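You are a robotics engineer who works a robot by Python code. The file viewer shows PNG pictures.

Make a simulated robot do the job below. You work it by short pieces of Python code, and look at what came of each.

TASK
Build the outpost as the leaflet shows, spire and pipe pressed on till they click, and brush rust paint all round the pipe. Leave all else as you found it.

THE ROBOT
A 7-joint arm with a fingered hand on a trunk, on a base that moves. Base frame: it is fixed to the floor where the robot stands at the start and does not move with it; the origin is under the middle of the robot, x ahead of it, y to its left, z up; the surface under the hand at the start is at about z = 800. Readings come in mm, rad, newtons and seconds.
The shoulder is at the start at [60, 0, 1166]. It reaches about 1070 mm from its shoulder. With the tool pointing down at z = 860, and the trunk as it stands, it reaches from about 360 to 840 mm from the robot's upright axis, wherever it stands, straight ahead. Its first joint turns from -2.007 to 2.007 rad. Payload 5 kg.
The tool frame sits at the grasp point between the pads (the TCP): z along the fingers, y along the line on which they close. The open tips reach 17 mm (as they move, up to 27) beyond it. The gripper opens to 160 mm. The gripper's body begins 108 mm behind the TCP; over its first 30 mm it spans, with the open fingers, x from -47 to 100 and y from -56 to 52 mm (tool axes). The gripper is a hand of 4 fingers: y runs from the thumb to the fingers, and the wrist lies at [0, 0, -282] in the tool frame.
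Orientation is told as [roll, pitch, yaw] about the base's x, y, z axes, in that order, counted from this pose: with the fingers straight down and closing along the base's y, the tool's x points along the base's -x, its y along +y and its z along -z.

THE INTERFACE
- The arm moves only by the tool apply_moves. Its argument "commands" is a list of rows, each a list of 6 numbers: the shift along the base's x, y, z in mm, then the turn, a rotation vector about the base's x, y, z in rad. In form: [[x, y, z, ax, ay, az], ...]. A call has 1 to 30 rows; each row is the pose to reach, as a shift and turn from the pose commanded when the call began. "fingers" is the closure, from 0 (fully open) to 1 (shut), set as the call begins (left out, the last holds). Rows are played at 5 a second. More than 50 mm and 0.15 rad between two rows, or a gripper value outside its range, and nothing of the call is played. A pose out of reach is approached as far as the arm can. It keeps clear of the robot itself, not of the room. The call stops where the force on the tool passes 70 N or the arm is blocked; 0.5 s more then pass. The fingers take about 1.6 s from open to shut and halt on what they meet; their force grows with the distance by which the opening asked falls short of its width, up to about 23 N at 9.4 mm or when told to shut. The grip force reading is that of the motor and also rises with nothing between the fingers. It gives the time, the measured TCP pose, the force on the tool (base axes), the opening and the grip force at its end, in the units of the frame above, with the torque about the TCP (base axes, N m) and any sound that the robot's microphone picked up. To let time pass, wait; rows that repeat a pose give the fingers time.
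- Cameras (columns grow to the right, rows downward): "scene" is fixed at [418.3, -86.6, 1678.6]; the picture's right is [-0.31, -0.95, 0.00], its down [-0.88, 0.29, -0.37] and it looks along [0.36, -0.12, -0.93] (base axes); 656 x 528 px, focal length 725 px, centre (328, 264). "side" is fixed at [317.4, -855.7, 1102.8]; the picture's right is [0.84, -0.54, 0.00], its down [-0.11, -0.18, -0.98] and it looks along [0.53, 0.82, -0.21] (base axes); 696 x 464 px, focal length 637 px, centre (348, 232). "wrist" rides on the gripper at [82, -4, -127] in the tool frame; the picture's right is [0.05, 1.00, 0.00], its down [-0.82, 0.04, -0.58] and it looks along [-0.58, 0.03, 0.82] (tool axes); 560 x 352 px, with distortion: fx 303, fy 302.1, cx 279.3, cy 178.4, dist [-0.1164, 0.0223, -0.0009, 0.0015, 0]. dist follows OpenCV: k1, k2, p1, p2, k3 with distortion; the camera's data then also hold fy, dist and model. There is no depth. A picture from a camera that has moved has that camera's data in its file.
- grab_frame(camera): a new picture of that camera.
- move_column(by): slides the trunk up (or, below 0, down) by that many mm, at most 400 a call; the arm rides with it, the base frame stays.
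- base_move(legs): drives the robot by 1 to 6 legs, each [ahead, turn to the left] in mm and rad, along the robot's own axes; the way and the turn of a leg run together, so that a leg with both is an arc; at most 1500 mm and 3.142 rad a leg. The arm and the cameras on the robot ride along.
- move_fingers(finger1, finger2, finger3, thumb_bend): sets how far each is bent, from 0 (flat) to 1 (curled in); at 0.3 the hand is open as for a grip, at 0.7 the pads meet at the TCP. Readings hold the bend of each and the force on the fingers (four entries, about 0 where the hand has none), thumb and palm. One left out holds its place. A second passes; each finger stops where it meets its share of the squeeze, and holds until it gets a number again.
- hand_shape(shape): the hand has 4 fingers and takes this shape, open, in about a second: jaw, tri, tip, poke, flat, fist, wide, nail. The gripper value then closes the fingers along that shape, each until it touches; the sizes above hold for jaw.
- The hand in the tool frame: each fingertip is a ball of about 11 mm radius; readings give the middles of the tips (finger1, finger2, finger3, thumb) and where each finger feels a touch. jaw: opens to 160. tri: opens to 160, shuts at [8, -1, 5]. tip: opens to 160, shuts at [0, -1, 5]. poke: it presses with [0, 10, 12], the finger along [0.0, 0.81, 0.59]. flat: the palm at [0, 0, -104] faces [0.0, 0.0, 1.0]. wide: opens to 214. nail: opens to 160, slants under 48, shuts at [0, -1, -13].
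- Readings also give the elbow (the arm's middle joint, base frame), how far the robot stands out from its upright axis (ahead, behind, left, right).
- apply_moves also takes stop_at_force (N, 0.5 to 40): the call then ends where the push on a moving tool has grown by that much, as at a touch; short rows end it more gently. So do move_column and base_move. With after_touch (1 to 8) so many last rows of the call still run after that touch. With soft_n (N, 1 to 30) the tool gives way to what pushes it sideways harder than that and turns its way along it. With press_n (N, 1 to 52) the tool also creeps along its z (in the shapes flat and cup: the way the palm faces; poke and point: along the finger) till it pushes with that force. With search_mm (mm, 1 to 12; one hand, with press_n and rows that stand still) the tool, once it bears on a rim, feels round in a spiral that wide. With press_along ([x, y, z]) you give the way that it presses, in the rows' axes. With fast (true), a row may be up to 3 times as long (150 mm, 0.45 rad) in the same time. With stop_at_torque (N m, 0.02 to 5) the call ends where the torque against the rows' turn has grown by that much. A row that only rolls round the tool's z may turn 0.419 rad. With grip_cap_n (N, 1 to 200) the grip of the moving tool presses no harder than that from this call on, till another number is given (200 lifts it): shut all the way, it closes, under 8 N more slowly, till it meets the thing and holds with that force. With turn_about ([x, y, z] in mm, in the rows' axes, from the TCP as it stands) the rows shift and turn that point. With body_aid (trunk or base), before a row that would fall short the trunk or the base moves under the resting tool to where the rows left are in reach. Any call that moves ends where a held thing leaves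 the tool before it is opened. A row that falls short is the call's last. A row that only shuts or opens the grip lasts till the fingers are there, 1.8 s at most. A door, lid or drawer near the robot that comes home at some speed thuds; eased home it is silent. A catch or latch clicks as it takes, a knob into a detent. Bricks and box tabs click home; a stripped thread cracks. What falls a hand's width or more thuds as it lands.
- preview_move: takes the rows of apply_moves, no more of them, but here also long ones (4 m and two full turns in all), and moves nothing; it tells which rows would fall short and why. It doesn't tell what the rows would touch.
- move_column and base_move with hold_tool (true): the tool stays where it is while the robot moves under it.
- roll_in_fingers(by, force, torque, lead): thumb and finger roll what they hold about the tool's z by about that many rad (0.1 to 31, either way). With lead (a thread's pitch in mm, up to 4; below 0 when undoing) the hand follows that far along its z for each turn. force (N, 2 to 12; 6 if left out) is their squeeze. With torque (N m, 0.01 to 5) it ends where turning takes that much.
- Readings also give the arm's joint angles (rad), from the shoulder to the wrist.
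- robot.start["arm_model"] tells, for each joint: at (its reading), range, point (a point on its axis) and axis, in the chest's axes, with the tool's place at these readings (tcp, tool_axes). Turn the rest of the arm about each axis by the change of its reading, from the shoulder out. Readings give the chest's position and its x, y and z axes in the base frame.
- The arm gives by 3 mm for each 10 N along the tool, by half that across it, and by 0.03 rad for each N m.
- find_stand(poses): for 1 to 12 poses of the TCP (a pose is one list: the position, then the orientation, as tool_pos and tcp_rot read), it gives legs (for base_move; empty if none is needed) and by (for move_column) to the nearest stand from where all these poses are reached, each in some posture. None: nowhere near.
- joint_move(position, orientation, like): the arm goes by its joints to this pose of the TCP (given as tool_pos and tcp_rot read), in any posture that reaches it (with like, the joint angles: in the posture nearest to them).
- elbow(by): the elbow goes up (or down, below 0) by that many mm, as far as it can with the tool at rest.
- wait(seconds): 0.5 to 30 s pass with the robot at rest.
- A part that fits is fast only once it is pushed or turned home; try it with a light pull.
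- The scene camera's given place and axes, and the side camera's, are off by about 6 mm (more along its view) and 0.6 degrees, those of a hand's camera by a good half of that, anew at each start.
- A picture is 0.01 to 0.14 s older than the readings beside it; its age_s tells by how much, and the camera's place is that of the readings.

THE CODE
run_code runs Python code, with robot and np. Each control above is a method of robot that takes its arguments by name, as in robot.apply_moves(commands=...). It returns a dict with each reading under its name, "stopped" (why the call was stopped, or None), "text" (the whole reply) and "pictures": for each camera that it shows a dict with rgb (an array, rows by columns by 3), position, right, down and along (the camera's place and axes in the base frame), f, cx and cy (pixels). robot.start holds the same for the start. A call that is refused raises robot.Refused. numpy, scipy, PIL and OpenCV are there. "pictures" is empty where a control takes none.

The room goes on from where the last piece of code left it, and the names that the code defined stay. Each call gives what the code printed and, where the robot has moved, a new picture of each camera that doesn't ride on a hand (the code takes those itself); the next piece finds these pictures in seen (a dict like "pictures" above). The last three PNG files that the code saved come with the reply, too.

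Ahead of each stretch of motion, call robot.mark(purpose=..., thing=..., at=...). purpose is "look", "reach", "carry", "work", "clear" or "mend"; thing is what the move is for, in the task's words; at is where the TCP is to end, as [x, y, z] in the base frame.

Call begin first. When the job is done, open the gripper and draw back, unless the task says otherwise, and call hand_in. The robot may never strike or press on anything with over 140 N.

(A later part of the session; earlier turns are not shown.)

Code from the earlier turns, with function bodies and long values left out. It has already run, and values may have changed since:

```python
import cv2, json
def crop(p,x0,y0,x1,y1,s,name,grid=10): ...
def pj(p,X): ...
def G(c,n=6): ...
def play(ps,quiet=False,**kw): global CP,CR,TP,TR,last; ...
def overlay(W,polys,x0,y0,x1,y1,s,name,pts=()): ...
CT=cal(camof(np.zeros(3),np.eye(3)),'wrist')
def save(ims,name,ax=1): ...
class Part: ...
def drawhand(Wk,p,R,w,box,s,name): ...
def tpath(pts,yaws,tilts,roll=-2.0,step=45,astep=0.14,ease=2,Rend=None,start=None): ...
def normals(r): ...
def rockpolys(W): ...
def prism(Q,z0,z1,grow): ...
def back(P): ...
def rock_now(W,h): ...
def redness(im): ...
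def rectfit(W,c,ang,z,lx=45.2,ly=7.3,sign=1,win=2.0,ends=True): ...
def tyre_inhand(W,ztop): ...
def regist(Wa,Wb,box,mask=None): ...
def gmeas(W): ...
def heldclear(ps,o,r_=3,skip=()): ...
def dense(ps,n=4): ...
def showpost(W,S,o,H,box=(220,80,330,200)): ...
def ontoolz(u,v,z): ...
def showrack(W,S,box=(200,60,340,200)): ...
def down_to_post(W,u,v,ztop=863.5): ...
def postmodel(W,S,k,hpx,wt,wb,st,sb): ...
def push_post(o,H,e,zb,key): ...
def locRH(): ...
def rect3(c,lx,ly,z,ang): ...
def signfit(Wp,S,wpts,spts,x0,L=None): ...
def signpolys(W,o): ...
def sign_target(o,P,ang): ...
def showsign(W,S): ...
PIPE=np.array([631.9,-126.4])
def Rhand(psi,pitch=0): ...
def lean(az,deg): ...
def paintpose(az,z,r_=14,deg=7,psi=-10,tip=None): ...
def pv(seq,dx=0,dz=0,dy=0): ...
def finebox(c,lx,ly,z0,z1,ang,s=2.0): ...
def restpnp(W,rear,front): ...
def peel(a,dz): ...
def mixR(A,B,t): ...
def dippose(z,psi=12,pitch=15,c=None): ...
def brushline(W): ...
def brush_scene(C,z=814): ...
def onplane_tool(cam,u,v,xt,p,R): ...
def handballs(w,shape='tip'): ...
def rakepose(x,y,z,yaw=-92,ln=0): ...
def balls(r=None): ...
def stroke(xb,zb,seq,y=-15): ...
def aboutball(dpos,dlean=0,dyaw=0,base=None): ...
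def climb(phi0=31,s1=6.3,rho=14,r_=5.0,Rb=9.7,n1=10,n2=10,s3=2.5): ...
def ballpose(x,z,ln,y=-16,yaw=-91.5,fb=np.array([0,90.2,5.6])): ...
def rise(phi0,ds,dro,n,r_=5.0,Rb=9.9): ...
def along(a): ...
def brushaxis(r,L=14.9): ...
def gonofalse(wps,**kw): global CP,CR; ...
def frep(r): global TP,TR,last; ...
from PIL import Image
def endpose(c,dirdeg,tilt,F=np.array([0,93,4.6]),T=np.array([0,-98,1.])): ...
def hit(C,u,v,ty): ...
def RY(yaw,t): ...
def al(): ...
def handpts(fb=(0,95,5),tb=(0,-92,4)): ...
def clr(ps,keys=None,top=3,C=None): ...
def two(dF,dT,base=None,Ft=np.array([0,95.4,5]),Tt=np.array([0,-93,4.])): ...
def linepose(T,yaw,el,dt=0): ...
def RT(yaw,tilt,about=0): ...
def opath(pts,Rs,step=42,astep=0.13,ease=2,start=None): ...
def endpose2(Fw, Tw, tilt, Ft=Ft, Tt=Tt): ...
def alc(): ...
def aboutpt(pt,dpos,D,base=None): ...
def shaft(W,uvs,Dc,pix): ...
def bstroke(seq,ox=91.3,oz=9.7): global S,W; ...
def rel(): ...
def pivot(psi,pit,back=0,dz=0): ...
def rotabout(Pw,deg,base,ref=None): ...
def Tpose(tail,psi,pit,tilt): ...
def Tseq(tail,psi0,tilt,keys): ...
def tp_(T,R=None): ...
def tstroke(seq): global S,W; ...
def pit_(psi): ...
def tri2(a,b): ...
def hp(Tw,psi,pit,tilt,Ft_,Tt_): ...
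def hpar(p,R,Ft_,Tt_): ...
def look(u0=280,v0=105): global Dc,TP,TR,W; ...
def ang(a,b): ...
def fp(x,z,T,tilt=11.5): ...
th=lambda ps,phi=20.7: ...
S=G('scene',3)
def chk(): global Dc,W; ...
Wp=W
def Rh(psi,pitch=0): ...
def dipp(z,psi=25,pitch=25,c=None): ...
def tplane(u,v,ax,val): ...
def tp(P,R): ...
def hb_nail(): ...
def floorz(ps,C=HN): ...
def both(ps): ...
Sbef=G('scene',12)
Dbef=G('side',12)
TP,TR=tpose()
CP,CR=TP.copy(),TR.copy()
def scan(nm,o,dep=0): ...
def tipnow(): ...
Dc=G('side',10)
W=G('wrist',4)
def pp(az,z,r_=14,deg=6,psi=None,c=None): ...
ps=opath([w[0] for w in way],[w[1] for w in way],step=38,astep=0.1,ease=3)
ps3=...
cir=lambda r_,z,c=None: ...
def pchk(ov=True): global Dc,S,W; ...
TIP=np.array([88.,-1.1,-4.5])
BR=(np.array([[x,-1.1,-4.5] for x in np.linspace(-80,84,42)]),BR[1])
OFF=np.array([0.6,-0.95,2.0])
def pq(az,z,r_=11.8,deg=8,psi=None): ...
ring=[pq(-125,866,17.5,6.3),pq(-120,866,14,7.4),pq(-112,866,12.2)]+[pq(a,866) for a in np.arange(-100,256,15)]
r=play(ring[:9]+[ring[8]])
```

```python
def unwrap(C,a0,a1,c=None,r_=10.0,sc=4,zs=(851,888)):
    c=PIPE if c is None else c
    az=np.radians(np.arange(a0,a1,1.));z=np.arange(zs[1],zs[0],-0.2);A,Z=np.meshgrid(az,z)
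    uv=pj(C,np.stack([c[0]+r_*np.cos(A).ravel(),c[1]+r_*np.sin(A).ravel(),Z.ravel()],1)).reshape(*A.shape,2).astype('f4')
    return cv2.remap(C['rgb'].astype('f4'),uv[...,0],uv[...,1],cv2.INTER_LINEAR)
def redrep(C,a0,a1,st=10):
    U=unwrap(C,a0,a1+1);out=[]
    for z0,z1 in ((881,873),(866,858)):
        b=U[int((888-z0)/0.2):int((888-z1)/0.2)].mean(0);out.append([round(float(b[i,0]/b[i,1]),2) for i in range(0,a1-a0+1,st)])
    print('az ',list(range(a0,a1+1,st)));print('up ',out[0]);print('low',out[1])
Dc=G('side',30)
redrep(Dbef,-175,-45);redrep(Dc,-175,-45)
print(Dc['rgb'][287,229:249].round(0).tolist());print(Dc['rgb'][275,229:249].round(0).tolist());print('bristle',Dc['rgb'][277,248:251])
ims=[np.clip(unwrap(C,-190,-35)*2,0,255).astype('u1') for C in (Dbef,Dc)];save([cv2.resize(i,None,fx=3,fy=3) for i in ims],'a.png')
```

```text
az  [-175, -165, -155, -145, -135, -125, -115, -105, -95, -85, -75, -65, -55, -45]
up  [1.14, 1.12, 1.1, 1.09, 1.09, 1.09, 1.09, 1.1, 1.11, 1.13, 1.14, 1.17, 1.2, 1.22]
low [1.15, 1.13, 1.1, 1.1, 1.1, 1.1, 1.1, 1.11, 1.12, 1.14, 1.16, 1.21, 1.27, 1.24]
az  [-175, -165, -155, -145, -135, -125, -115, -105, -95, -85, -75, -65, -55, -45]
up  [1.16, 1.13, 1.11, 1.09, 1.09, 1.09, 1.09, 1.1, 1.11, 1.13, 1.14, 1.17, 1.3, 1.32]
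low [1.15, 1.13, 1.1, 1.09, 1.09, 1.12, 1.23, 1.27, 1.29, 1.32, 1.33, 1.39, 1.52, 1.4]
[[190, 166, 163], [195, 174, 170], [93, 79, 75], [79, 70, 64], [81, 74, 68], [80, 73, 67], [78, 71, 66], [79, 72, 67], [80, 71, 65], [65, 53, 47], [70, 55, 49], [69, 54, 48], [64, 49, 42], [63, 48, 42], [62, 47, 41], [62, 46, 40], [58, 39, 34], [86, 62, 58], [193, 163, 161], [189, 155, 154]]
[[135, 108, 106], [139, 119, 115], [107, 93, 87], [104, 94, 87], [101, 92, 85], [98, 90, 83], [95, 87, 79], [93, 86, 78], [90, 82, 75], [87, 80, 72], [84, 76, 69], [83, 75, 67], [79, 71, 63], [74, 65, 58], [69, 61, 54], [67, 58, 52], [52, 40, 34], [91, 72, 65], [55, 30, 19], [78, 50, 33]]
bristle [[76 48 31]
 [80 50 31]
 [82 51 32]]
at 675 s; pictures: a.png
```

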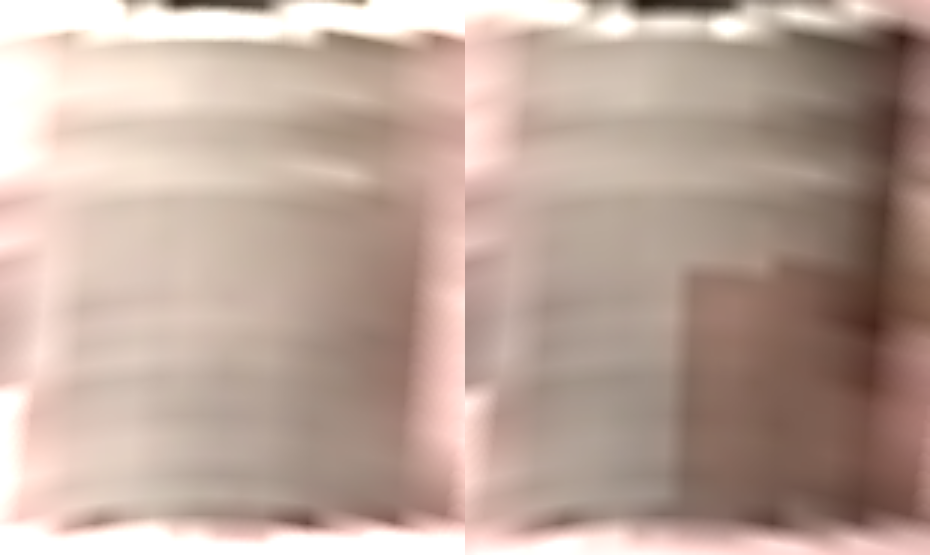

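```python
OFF=np.array([0.0,0.3,2.2])
ring=[pq(-32,865,11.0),pq(-26,863.5,10.8),pq(-16,862,10.8)]+[pq(a,861.5,11.0) for a in np.arange(-4,140,12)]
print(len(ring),pv(ring))
r=play(ring+[ring[-1]]);print(tipnow(),(ring[-1][0]+ring[-1][1]@TIP).round(1),r['joint angles']);pchk();redrep(Dc,-175,-45)
```

```text
15 every row is in reach
t 678.9 true [ 619.8 -106.5  950.9] err [-2.1 -0.4 -0.2] [-1.  2.  1.] F [-0.8, 1.0, 0.2] w 0.9 grip 7.7 ff [0.0, 7.3, 0.0, 0.0, 7.1, 0.1] 
   >> touch: [-, [4.9, 2.8, -2.6], -, [-0.1, -7.6, -3.2]]
[ 622.9 -117.9  863.5] [ 625.1 -117.4  863.7] [0.019, 1.25, -0.384, 2.217, 0.92, -2.749, -0.227]
az  [-175, -165, -155, -145, -135, -125, -115, -105, -95, -85, -75, -65, -55, -45]
up  [1.13, 1.11, 1.09, 1.09, 1.09, 1.1, 1.1, 1.1, 1.12, 1.13, 1.15, 1.18, 1.22, 1.26]
low [1.16, 1.13, 1.1, 1.09, 1.1, 1.13, 1.26, 1.3, 1.32, 1.35, 1.37, 1.45, 1.59, 1.96]
at 679 s; pictures: scene, side, d.png, w.png, s.png
```

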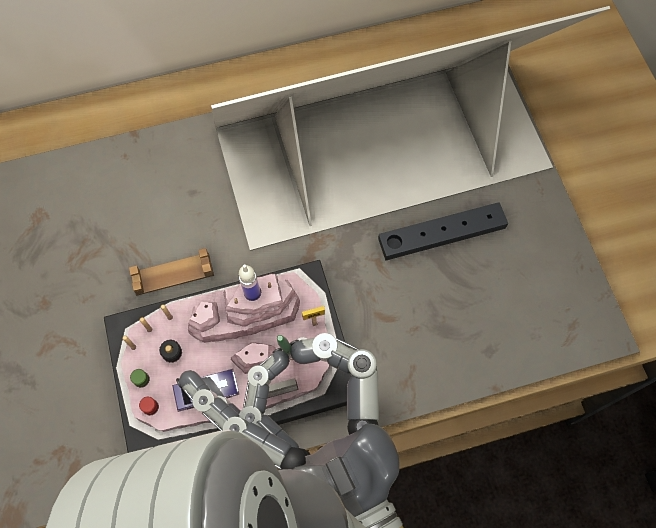

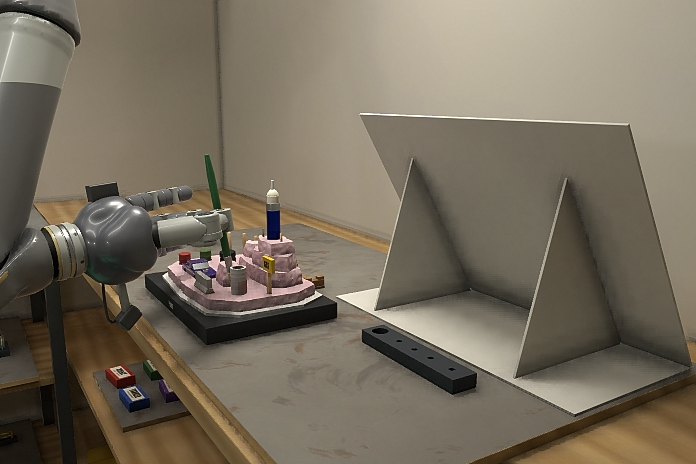

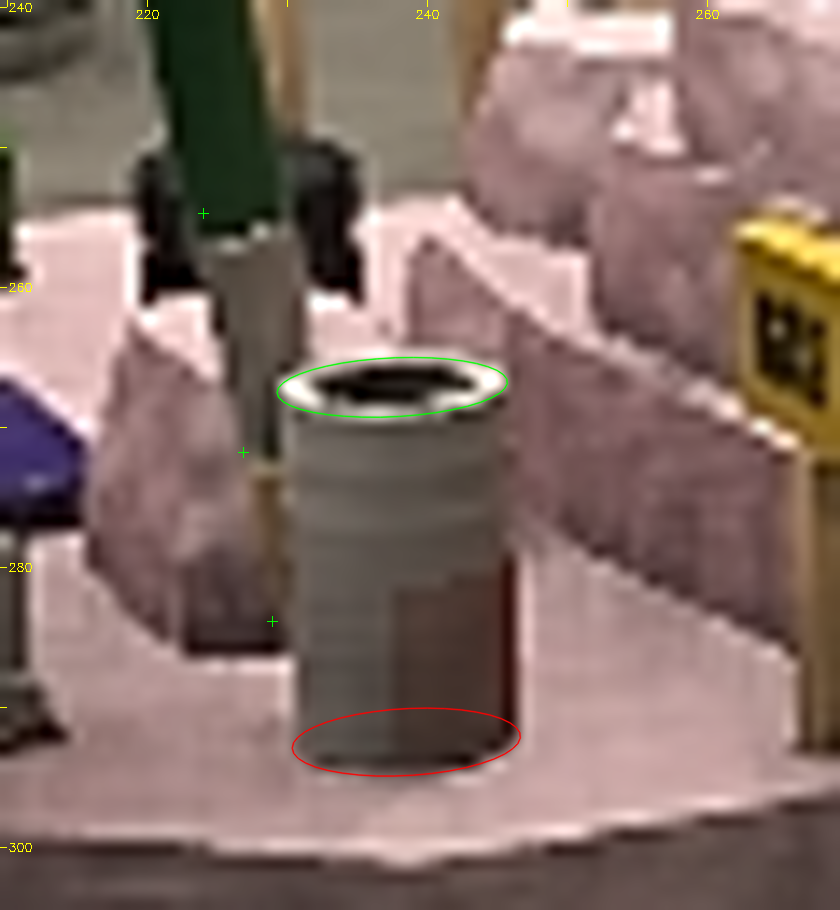

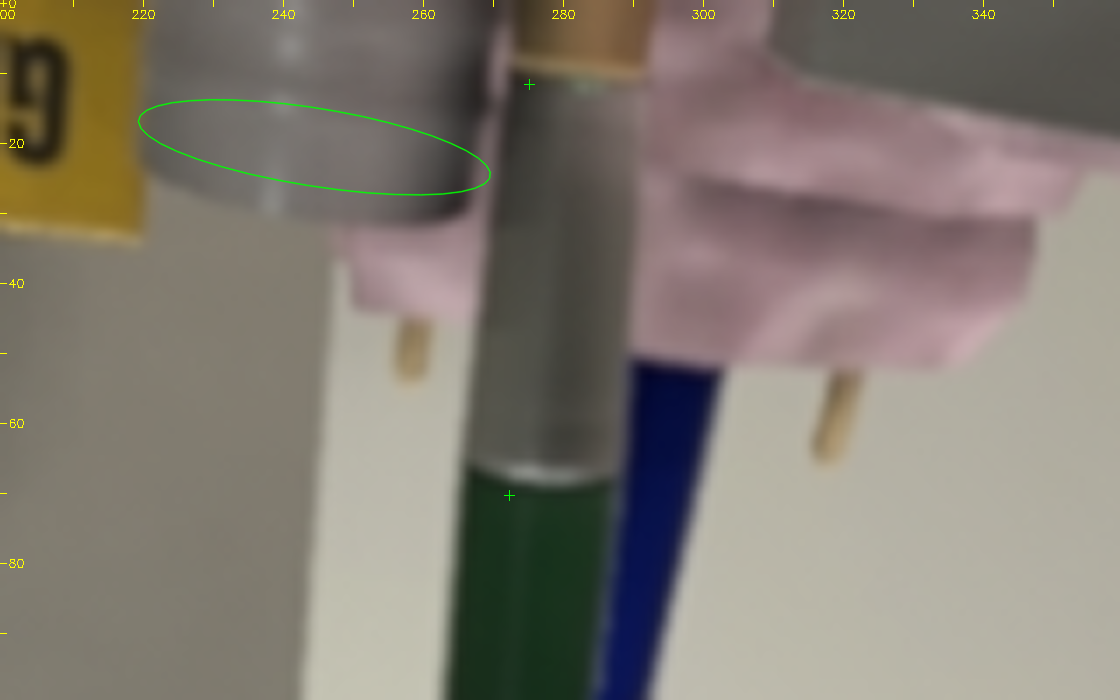

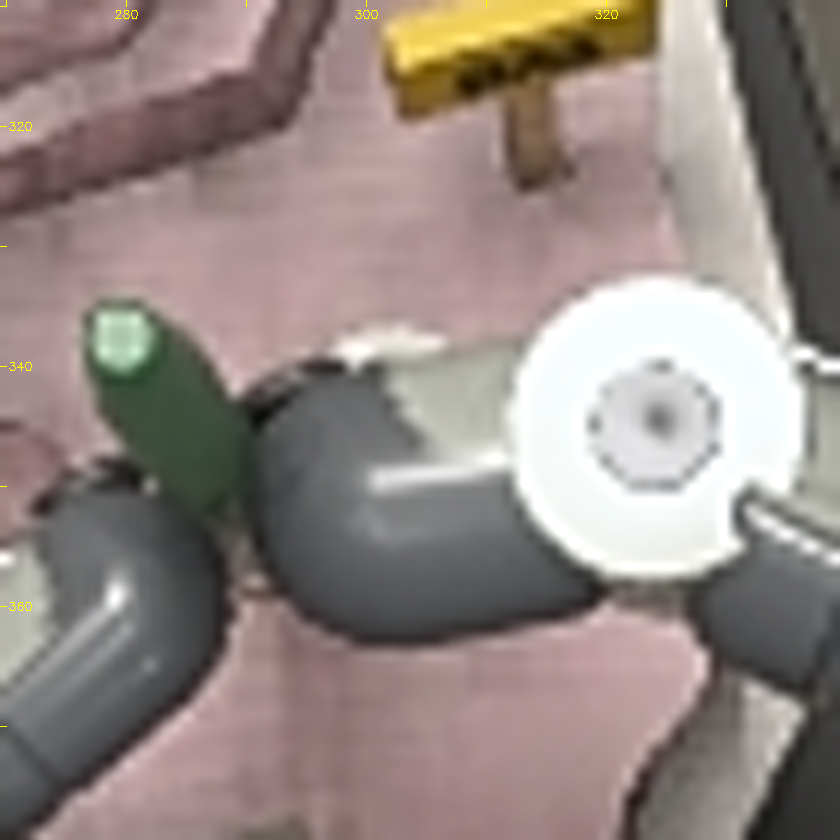

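```python
def bload(W):
    uv=W['rgb'][1:7,255:305].astype('f4').mean(0);rg=uv[:,0]/uv[:,2];i=int(np.argmax(np.convolve(rg,np.ones(9)/9,'same')));c=uv[max(0,i-4):i+5].mean(0);print('bristle',c.round(0),'R/G',round(float(c[0]/c[1]),2),'at u',255+i)
bload(W);bload(Wp)
print(Dc['rgb'][287,243:248].tolist())
ring=[pq(a,861.5,11.5) for a in np.arange(143,240,7)]
print(len(ring),pv(ring))
r=play(ring+[ring[-1]]);print(tipnow(),(ring[-1][0]+ring[-1][1]@TIP).round(1),r['joint angles']);pchk();redrep(Dc,-185,-45);bload(W)
```

```text
bristle [124.  95.  66.] R/G 1.3 at u 286
bristle [142. 120.  79.] R/G 1.19 at u 280
[[67, 49, 43], [70, 49, 43], [76, 48, 43], [58, 23, 19], [194, 158, 156]]
14 every row is in reach
t 681.9 true [ 620.9 -144.4  951.6] err [-1.3 -0.7  0.2] [-1. -1.  0.] F [-0.9, 0.1, -0.1] w 0.9 grip 8.2 ff [0.0, 7.5, 0.0, 0.0, 8.9, 0.0] 
   >> touch: [-, [-2.2, 2.1, -3.4], -, [-0.4, -5.0, -4.6]]
[ 623.9 -136.2  863.9] [ 625.1 -135.4  863.7] [0.312, 1.216, -0.223, 2.152, 0.518, -2.578, -0.354]
az  [-185, -175, -165, -155, -145, -135, -125, -115, -105, -95, -85, -75, -65, -55, -45]
up  [1.16, 1.11, 1.01, 1.01, 1.1, 1.15, 1.13, 1.24, 1.21, 1.16, 1.17, 1.18, 1.2, 1.25, 1.28]
low [1.28, 1.33, 1.31, 1.29, 1.3, 1.31, 1.3, 1.53, 1.41, 1.36, 1.38, 1.39, 1.45, 1.59, 1.97]
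bristle [95. 77. 49.] R/G 1.24 at u 272
at 682 s; pictures: scene, side, d.png, w.png, s.png
```

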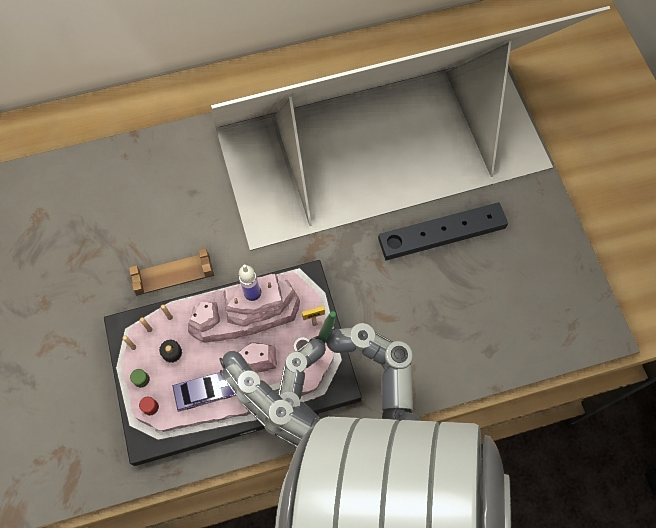

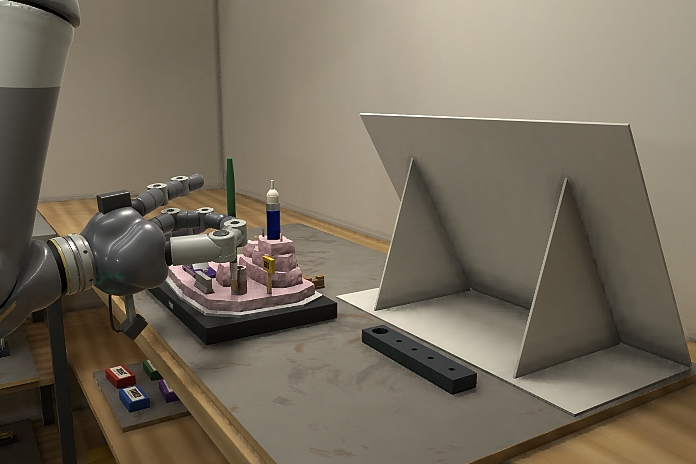

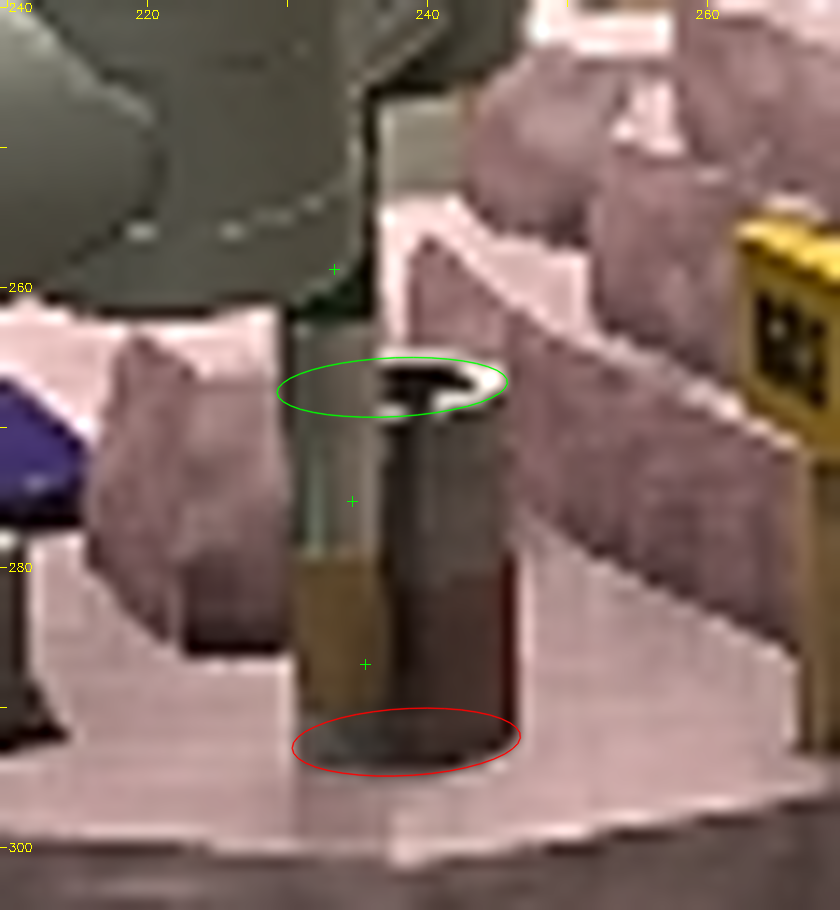

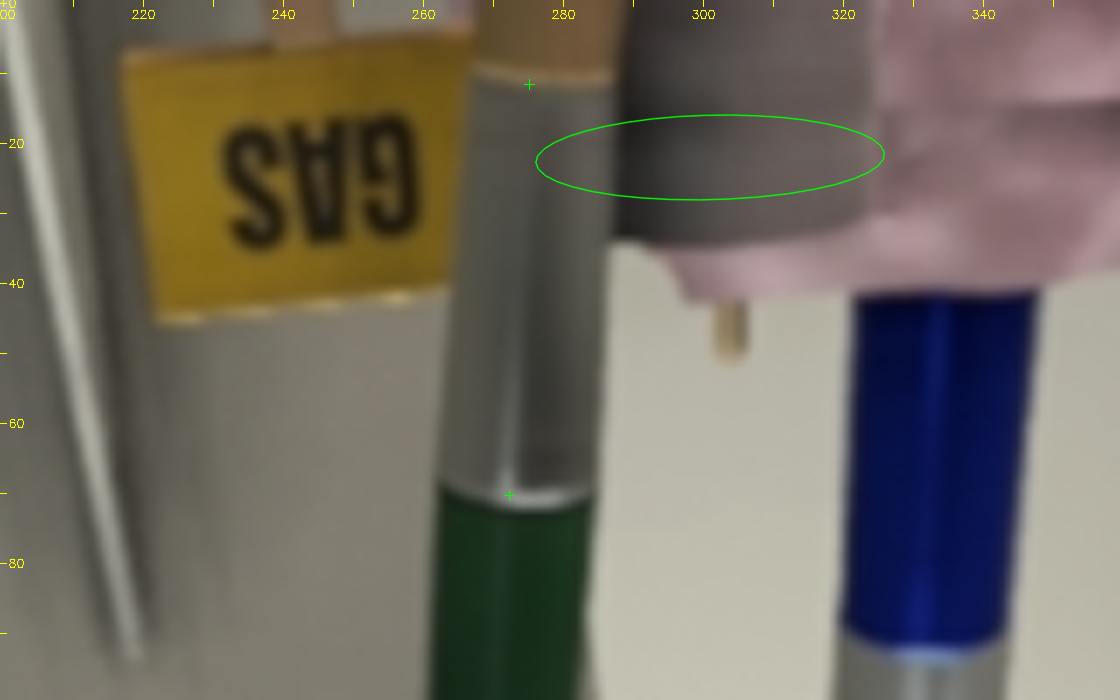

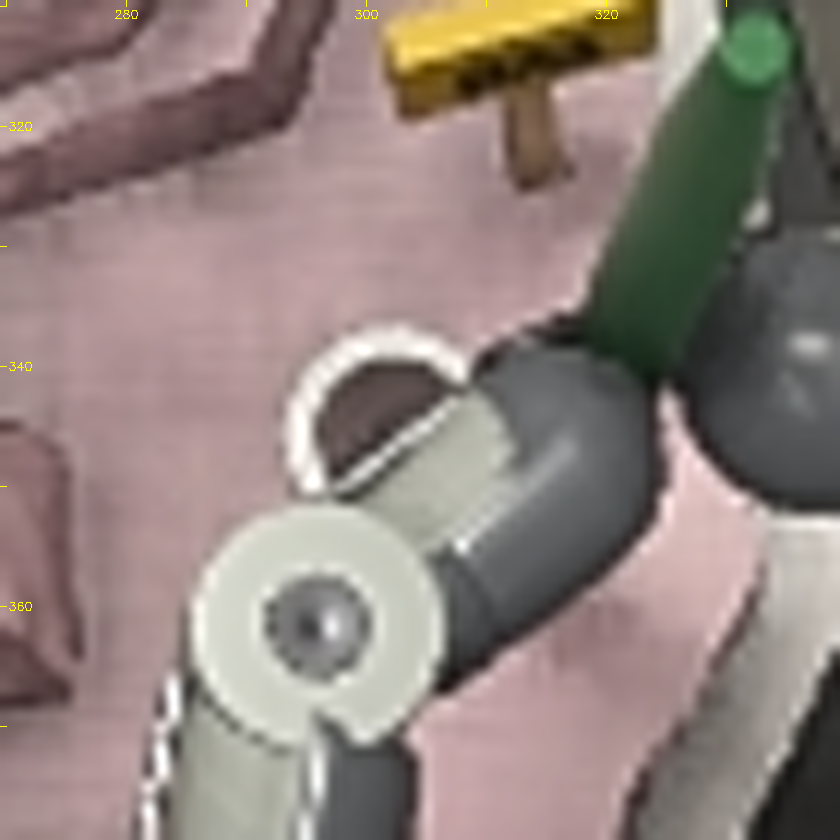

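```python
Rd=Rh(22,20)
def tod(az,z):
    w=[pq(az,z+2,17,7),pq(az,z+16,20,5.5),pq(az,903,19,3),tp([628,-55,916],Rh(10,2)),tp([672,112,915],Rh(14,9)),tp([735,280,890],Rh(20,17)),tp([758,334,855],Rd),tp([760,338,834],Rd)]
    return opath([a[0] for a in w],[a[1] for a in w],step=40,astep=0.1,ease=3)
w=[pq(234,862.5,15,7.6),pq(234,869,19,6.5),pq(232,884,20.5,5),pq(225,902,19,3.5)]
w2=[tp([622,-95,914],Rh(9,1)),tp([640,10,916],Rh(12,5)),tp([690,170,912],Rh(16,11)),tp([740,292,886],Rh(20,17)),tp([758,334,855],Rd),tp([760,338,833],Rd)]
ps=w+opath([a[0] for a in w2],[a[1] for a in w2],step=38,astep=0.1,ease=1,start=w[-1])
pe=ps[-1];ps=ps[:-1]+[(pe[0]+[0,0,5],pe[1]),pe]
print(len(ps),pv(ps));both(ps[1:]);print(np.array([p+R@TIP for p,R in ps]).round(0).tolist())
robot.mark(purpose='carry',thing='brush',at=[float(x) for x in pe[0]])
r=play(ps+[pe]);print(tipnow())
def dchk():
    global W,Dc,S
    Dc=G('side',20);W=G('wrist',6);S=G('scene',12)
    overlay(Dc,[],180,150,235,250,8,'a.png',pts=[TP+TR@TIP,TP+TR@(TIP-[16,0,0]),TP+TR@(TIP-[38.4,0,0]),TP+TR@(TIP-[170,0,0])]);a=np.array(Image.open('a.png'))
    b=crop(Dc,220,255,260,305,16,'b.png');save([a,b],'d.png')
    a=crop(Sbef,282,326,326,374,13,'a.png');b=crop(S,282,326,326,374,13,'b.png');save([a,b],'s.png')
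    overlay(W,[],225,0,315,290,3,'w.png',pts=[TP+TR@(TIP-[16,0,0]),TP+TR@(TIP-[38.4,0,0]),TP+TR@(TIP-[170,0,0])])
    redrep(Dc,-185,-45);redrep(S,100,240);bload(W)
dchk();redrep(Sbef,100,240)
```

```text
21 every row is in reach
hand clear [('board', 44.6), ('rockL', 51.8), ('barrier', 53.2), ('foam', 57.0)]
brush clear [('pipe', 5.1), ('foam', 18.9), ('dish', 28.4), ('barrier', 32.9)]
mat 30.5 20.8
[[623.0, -138.0, 865.0], [621.0, -141.0, 871.0], [619.0, -142.0, 886.0], [618.0, -140.0, 904.0], [619.0, -124.0, 909.0], [623.0, -90.0, 914.0], [628.0, -54.0, 915.0], [634.0, -18.0, 916.0], [642.0, 18.0, 916.0], [651.0, 53.0, 916.0], [661.0, 87.0, 915.0], [673.0, 121.0, 914.0], [685.0, 155.0, 913.0], [697.0, 188.0, 911.0], [710.0, 221.0, 906.0], [723.0, 253.0, 899.0], [737.0, 284.0, 889.0], [749.0, 313.0, 876.0], [759.0, 335.0, 851.0], [760.0, 338.0, 838.0], [760.0, 338.0, 833.0]]
t 686.4 true [789.7 352.6 912.8] err [-1.8  0.8 -1.3] [-0. -5. -0.] F [0.1, -0.9, 0.2] w 0.9 grip 8.0 ff [0.1, 7.1, 0.0, 0.0, 8.2, 0.1] 
   >> touch: [-, [1.4, 2.0, -2.5], -, [0.5, -6.7, -4.1]]
[758.6 338.8 831.5]
az  [-185, -175, -165, -155, -145, -135, -125, -115, -105, -95, -85, -75, -65, -55, -45]
up  [1.16, 1.14, 1.11, 1.09, 1.09, 1.09, 1.09, 1.09, 1.1, 1.11, 1.12, 1.14, 1.17, 1.22, 1.25]
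low [1.16, 1.14, 1.12, 1.1, 1.09, 1.1, 1.12, 1.24, 1.27, 1.29, 1.3, 1.34, 1.4, 1.5, 1.88]
az  [100, 110, 120, 130, 140, 150, 160, 170, 180, 190, 200, 210, 220, 230, 240]
up  [1.14, 1.15, 1.15, 1.15, 1.16, 1.14, 1.14, 1.13, 1.12, 1.11, 1.11, 1.12, 1.11, 1.11, 1.12]
low [1.21, 1.2, 1.21, 1.2, 1.18, 1.16, 1.15, 1.14, 1.13, 1.12, 1.13, 1.13, 1.13, 1.14, 1.15]
bristle [130. 108.  71.] R/G 1.2 at u 281
az  [100, 110, 120, 130, 140, 150, 160, 170, 180, 190, 200, 210, 220, 230, 240]
up  [1.14, 1.15, 1.16, 1.15, 1.16, 1.15, 1.15, 1.13, 1.12, 1.12, 1.12, 1.12, 1.12, 1.11, 1.12]
low [1.21, 1.21, 1.21, 1.19, 1.18, 1.16, 1.15, 1.14, 1.13, 1.13, 1.14, 1.13, 1.14, 1.15, 1.15]
at 686 s; pictures: scene, side, b.png, s.png, w.png
```

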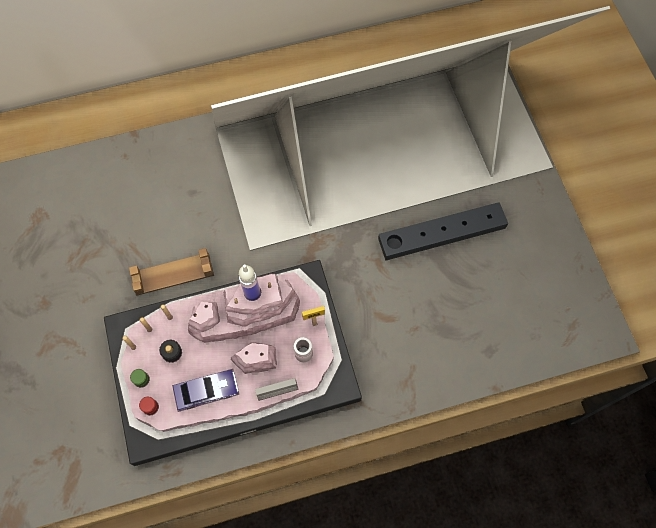

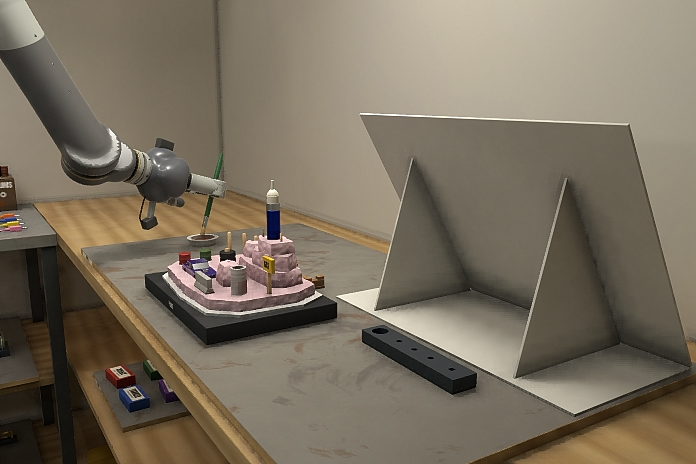

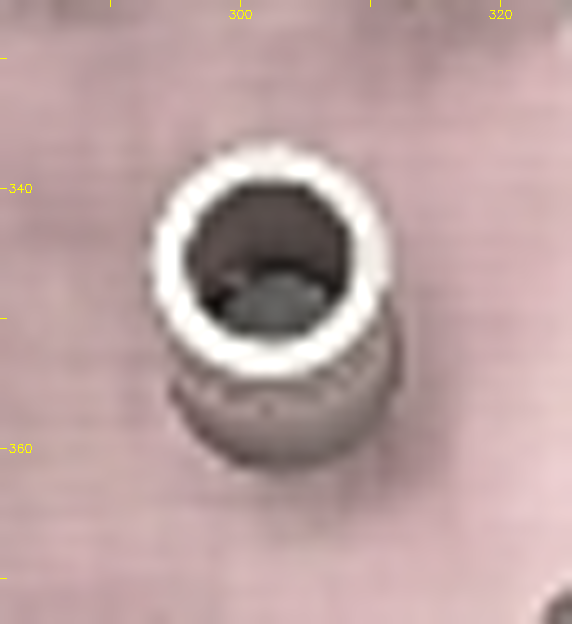

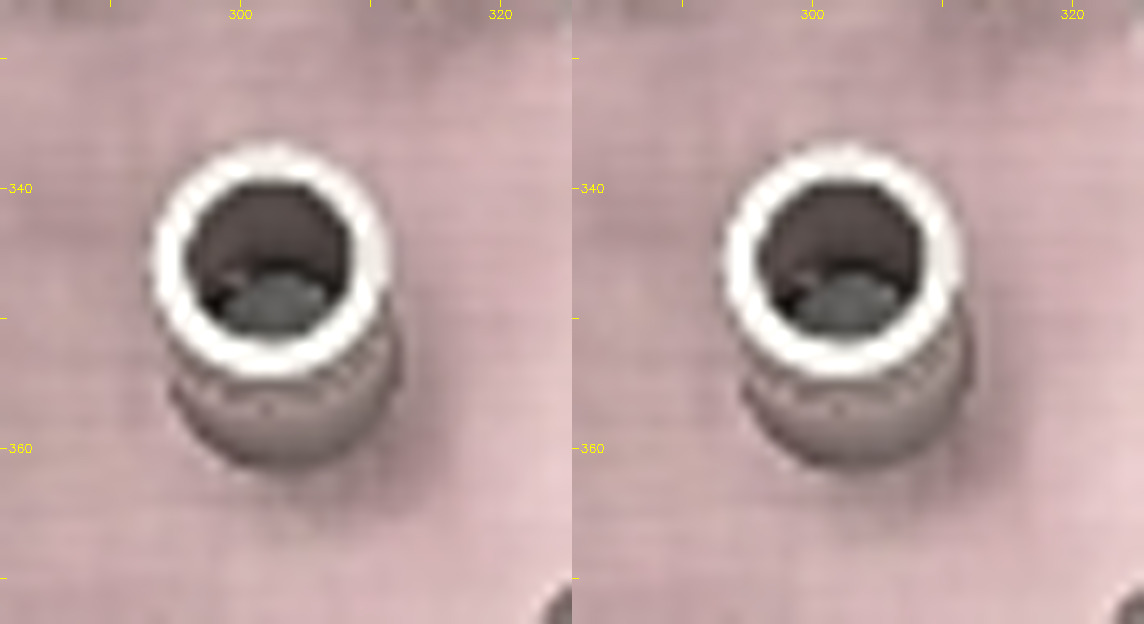

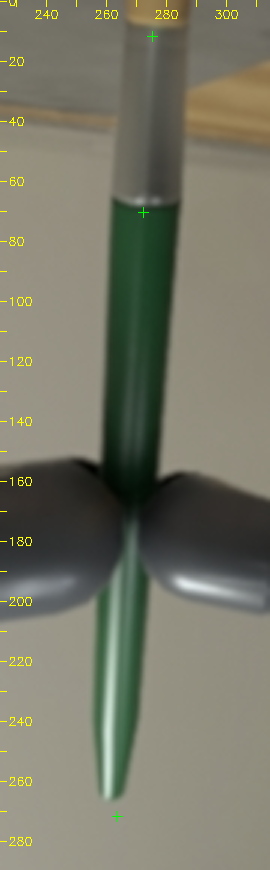

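```python
from scipy.optimize import least_squares
def marks(W):
    g=W['rgb'].astype('f4');gr=(g[...,1]-0.5*(g[...,0]+g[...,2]))/(g.sum(2)/3+10)
    def cen(v0,v1,lo=245,hi=300):
        a=np.clip(gr[v0:v1,lo:hi].mean(0),0,None);a=np.clip(a/np.percentile(a,85),0,1);a[a<0.25]=0;return (a*np.arange(lo,hi)).sum()/a.sum()
    u1=cen(76,86);u2=cen(228,238,240,290)
    def edge(col,v0,v1):
        a=col[v0:v1];lv=0.5*(np.median(a[:4])+np.median(a[-4:]));s=np.sign(a-lv);k=np.nonzero(s[1:]!=s[:-1])[0];k=k[len(k)//2];return v0+k+(lv-a[k])/(a[k+1]-a[k])
    i=int(round(u1+0.5));vf=edge(gr[:,i-5:i+6].mean(1),52,86)
    j=int(round(u2-(u1-u2)*0.2));vt=edge(gr[:,j-1:j+2].mean(1),250,290)
    return np.array([u1,u2,vf,vt])
def bmodel(x):  # x: slide, tilt in y, tilt in z, offset y
    dv=np.array([1,x[1],x[2]]);dv/=np.linalg.norm(dv);c=np.array([x[0],-1.0+x[3],-4.5]);return c,dv
def bpred(x):
    c,dv=bmodel(x);s=np.linspace(-85,90,200);uv=pj(CT,c+s[:,None]*dv);f=lambda v:np.interp(v,uv[::-1,1],uv[::-1,0])
    return np.array([f(80.5),f(232.5),pj(CT,c+49.8*dv)[0,1],pj(CT,c-82*dv)[0,1]])
m0=marks(Wp);bias=m0-bpred(np.array([0,0.004,0,0]));print(m0.round(1),bias.round(1))
def bfit(W):
    m=marks(W)-bias;x=least_squares(lambda x:bpred(x)-m,np.zeros(4),x_scale=[1,.01,.01,1]).x;c,dv=bmodel(x);t=c+88*dv;print('marks',(m+bias).round(1),'slide',x[0].round(2),'tip',t.round(1));return t,dv
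bfit(Wp);t,dv=bfit(W)
overlay(Dc,[],180,145,235,250,8,'a.png',pts=[TP+TR@t,TP+TR@(t-16*dv),TP+TR@(t-38.4*dv),TP+TR@(t-170*dv)]);a=np.array(Image.open('a.png'))
b=crop(Dc,220,255,260,305,16,'b.png');save([a,b],'d.png')
```

```text
[271.6 264.9  71.  270.9] [-0.7  0.1  1.3 -0.7]
marks [271.6 264.9  71.  270.9] slide -0.0 tip [88.  -0.6 -4.5]
marks [272.4 263.7  68.8 266.8] slide 1.33 tip [89.3  0.2 -6.9]
at 686 s; pictures: a.png, b.png, d.png
```

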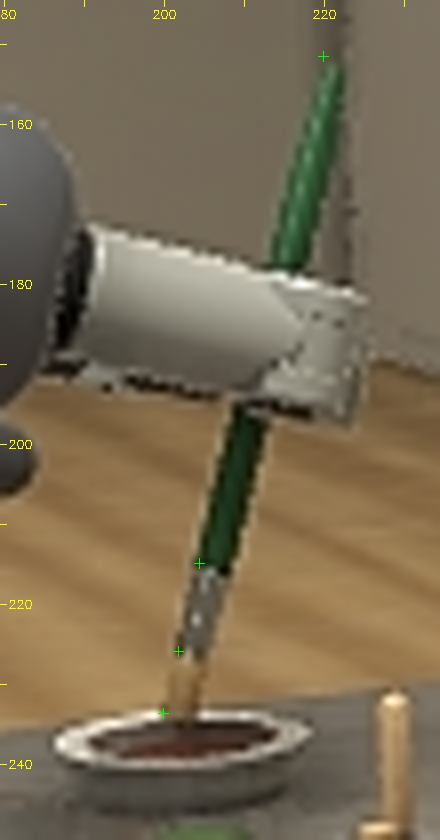

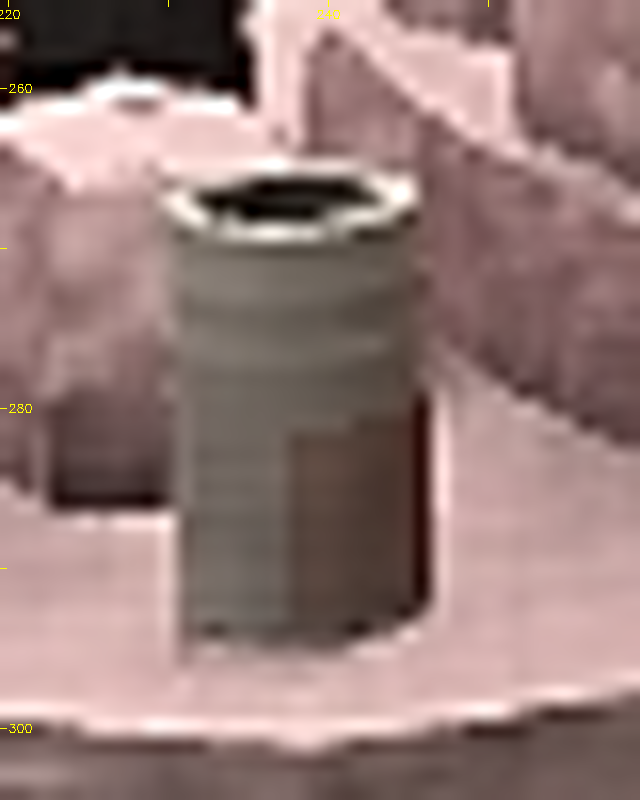

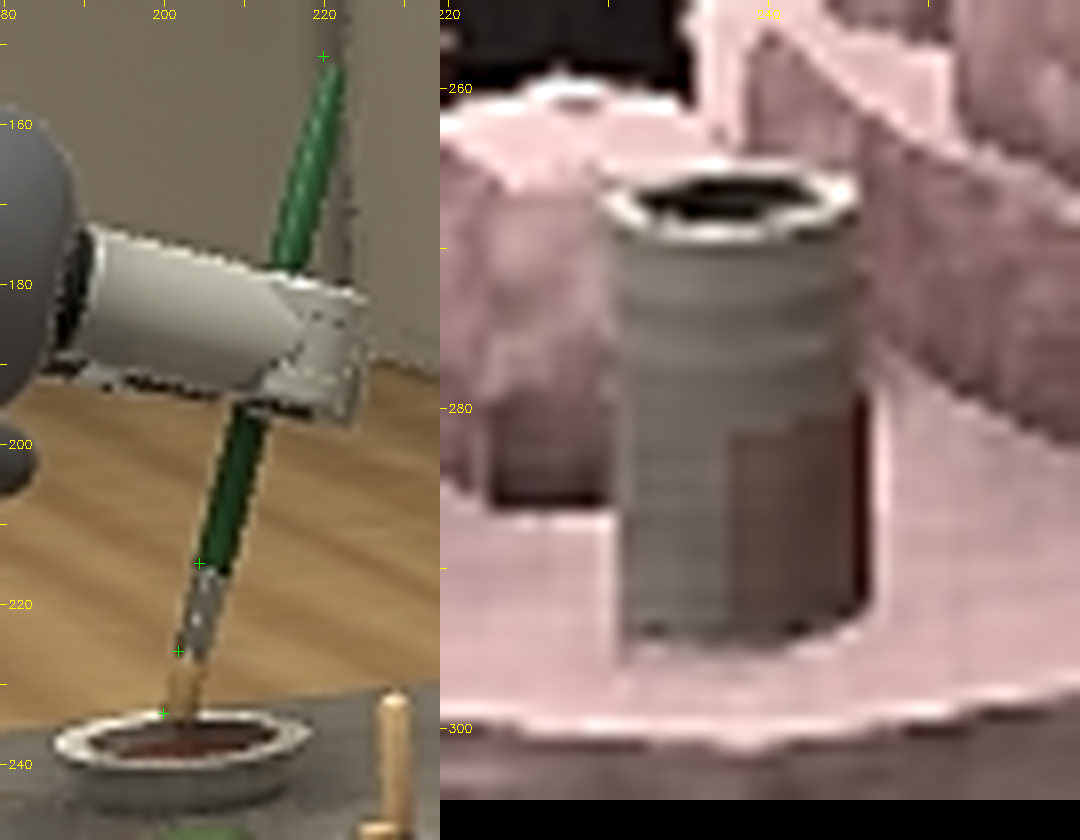

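```python
TIP=np.array([89.3,0.1,-6.7]);print(tipnow(),(CP+CR@TIP).round(1))
def dip():
    global W
    c=(CP+CR@TIP);robot.mark(purpose='work',thing='rust paint',at=[float(x) for x in tp([c[0],c[1],824],CR)[0]])
    r=play([tp([c[0],c[1],z],CR) for z in np.arange(c[2]-2.5,819,-1.7)],stop_at_force=1.3);print(tipnow());W=G('wrist',6);bload(W);return bfit(W)
dip()
crop(W,225,0,315,290,3,'w.png')
```

```text
[755.8 338.9 831.1] [757.2 338.2 832.5]
t 688.1 true [791.3 352.3 906.5] err [-0.1  0.4  0. ] [-0. -3. -2.] F [1.4, -0.1, 0.9] w 0.9 grip 7.3 ff [0.1, 6.7, 0.1, 0.0, 8.4, 0.0] STOP stopped in row 6: the force on the tool changed by as much as was aske
   >> touch: [-, [0.5, 1.9, -3.7], -, [1.2, -6.1, -4.6]]
[757.4 338.6 824.7]
bristle [106.  61.  39.] R/G 1.75 at u 281
marks [272.2 263.9  69.3 266.7] slide 1.16 tip [89.1  0.  -7.2]
at 688 s; pictures: scene, side, w.png
```

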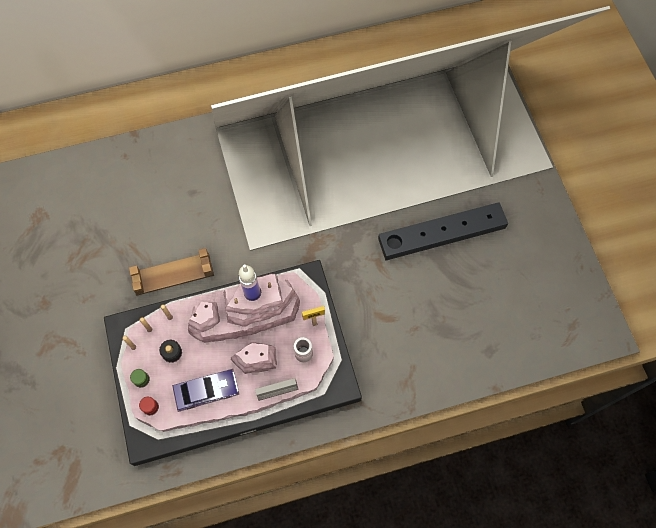

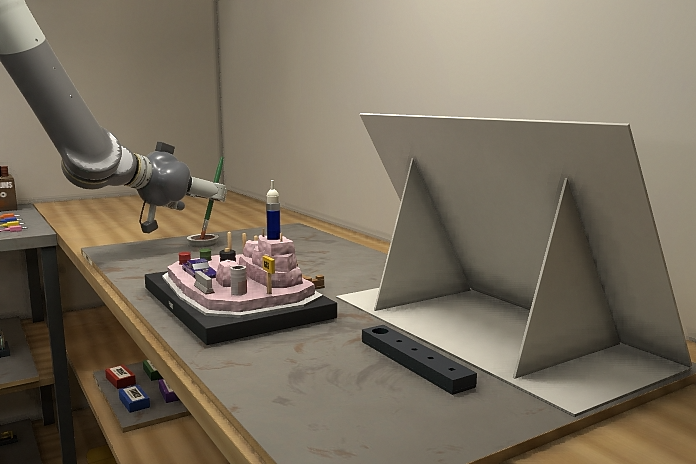

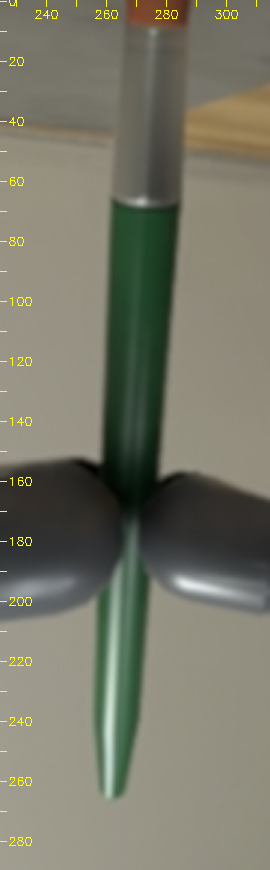

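```python
def bload(W):
    m=marks(W);u=int(round(m[0]+(m[0]-m[1])*76/152));c=W['rgb'][1:6,u-5:u+6].astype('f4').mean((0,1));print('bristle',c.round(0),'R/G',round(float(c[0]/c[1]),3),'u',u);return c[0]/c[1]
bload(W);bload(Wp)
r=robot.wait(seconds=1.0);print(r['clock'],r['force']);W=G('wrist',6);bload(W)
```

```text
bristle [118.  68.  44.] R/G 1.747 u 276
bristle [153. 130.  85.] R/G 1.177 u 275
689.1 [-0.4, 0.2, 1.5]
bristle [115.  66.  42.] R/G 1.747 u 276
at 689 s; pictures: scene, side
```

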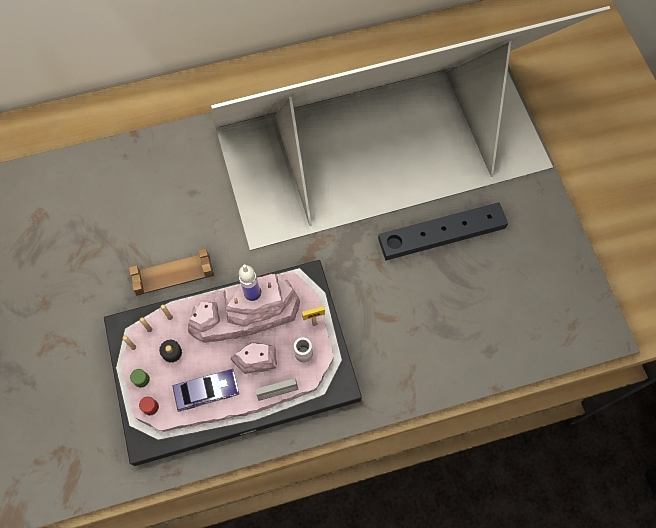

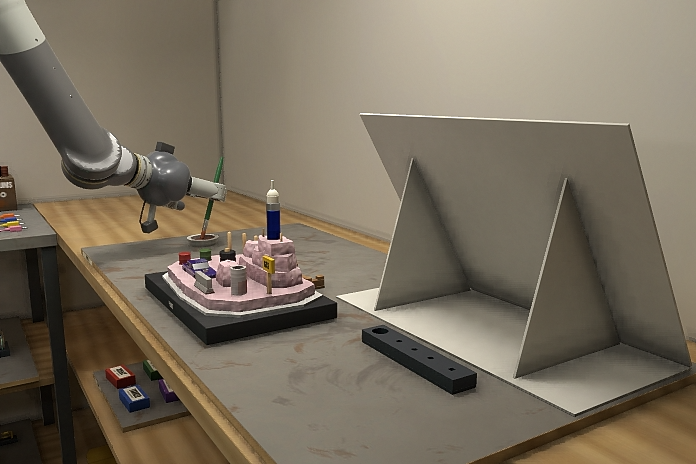

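```python
TIP=np.array([89.1,0.0,-7.0])
def topipe(az,z,r_=19):
    w2=[tp([757,336,850],Rd),tp([737,285,892],Rh(20,17)),tp([680,130,914],Rh(15,10)),tp([640,-10,916],Rh(11,5)),pq(az,908,r_+2,3.5)]
    ps=opath([a[0] for a in w2],[a[1] for a in w2],step=40,astep=0.1,ease=2)
    zs=np.arange(898,z+2,-12.)
    return ps+[pq(az,zz,r_,4+3*(898-zz)/40) for zz in zs]+[pq(az,z+1,r_-2,7.3)]
OFF=np.array([0.0,0.3,2.2])
ps=topipe(148,862,18)+[pq(149,862,14,7.8),pq(152,862,12,8)]
print(len(ps),pv(ps));both([(p-OFF,R) for p,R in ps[:-2]]);print(np.array([p+R@TIP for p,R in ps]).round(0).tolist())
robot.mark(purpose='carry',thing='brush',at=[float(x) for x in ps[-3][0]])
r=play(ps[:-2]+[ps[-3]]);print(tipnow(),(CP+CR@TIP).round(1));pchk();bload(W);bfit(W)
```

```text
22 every row is in reach
hand clear [('car', 35.5), ('board', 41.8), ('barrier', 43.6), ('foam', 48.7)]
brush clear [('pipe', 0.7), ('foam', 12.1), ('barrier', 13.7), ('rockL', 24.3)]
mat 22.7 23.7
[[757.0, 337.0, 838.0], [755.0, 331.0, 862.0], [745.0, 304.0, 884.0], [732.0, 273.0, 895.0], [720.0, 240.0, 903.0], [707.0, 206.0, 908.0], [694.0, 172.0, 912.0], [682.0, 137.0, 914.0], [671.0, 102.0, 915.0], [661.0, 66.0, 916.0], [651.0, 30.0, 916.0], [641.0, -6.0, 916.0], [632.0, -42.0, 915.0], [623.0, -79.0, 913.0], [618.0, -103.0, 911.0], [615.0, -116.0, 910.0], [617.0, -117.0, 900.0], [617.0, -117.0, 888.0], [617.0, -117.0, 876.0], [618.0, -118.0, 865.0], [620.0, -119.0, 864.0], [621.0, -120.0, 864.0]]
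t 693.5 true [ 614.5 -110.4  954.9] err [-1.1  0.2  0.6] [-2. -3. -1.] F [-1.0, -0.2, -0.7] w 0.9 grip 8.2 ff [0.0, 6.3, 0.1, 0.0, 6.6, 0.0] 
   >> touch: [-, [0.6, 2.2, -2.8], -, [0.3, -6.8, -3.8]]
[ 617.5 -117.6  865.8] [ 618.3 -117.6  865.2]
bristle [102.  56.  36.] R/G 1.827 u 277
marks [272.5 263.4  69.5 265.2] slide 1.3 tip [89.2  0.3 -8.4]
at 694 s; pictures: scene, side, d.png, w.png, s.png
```

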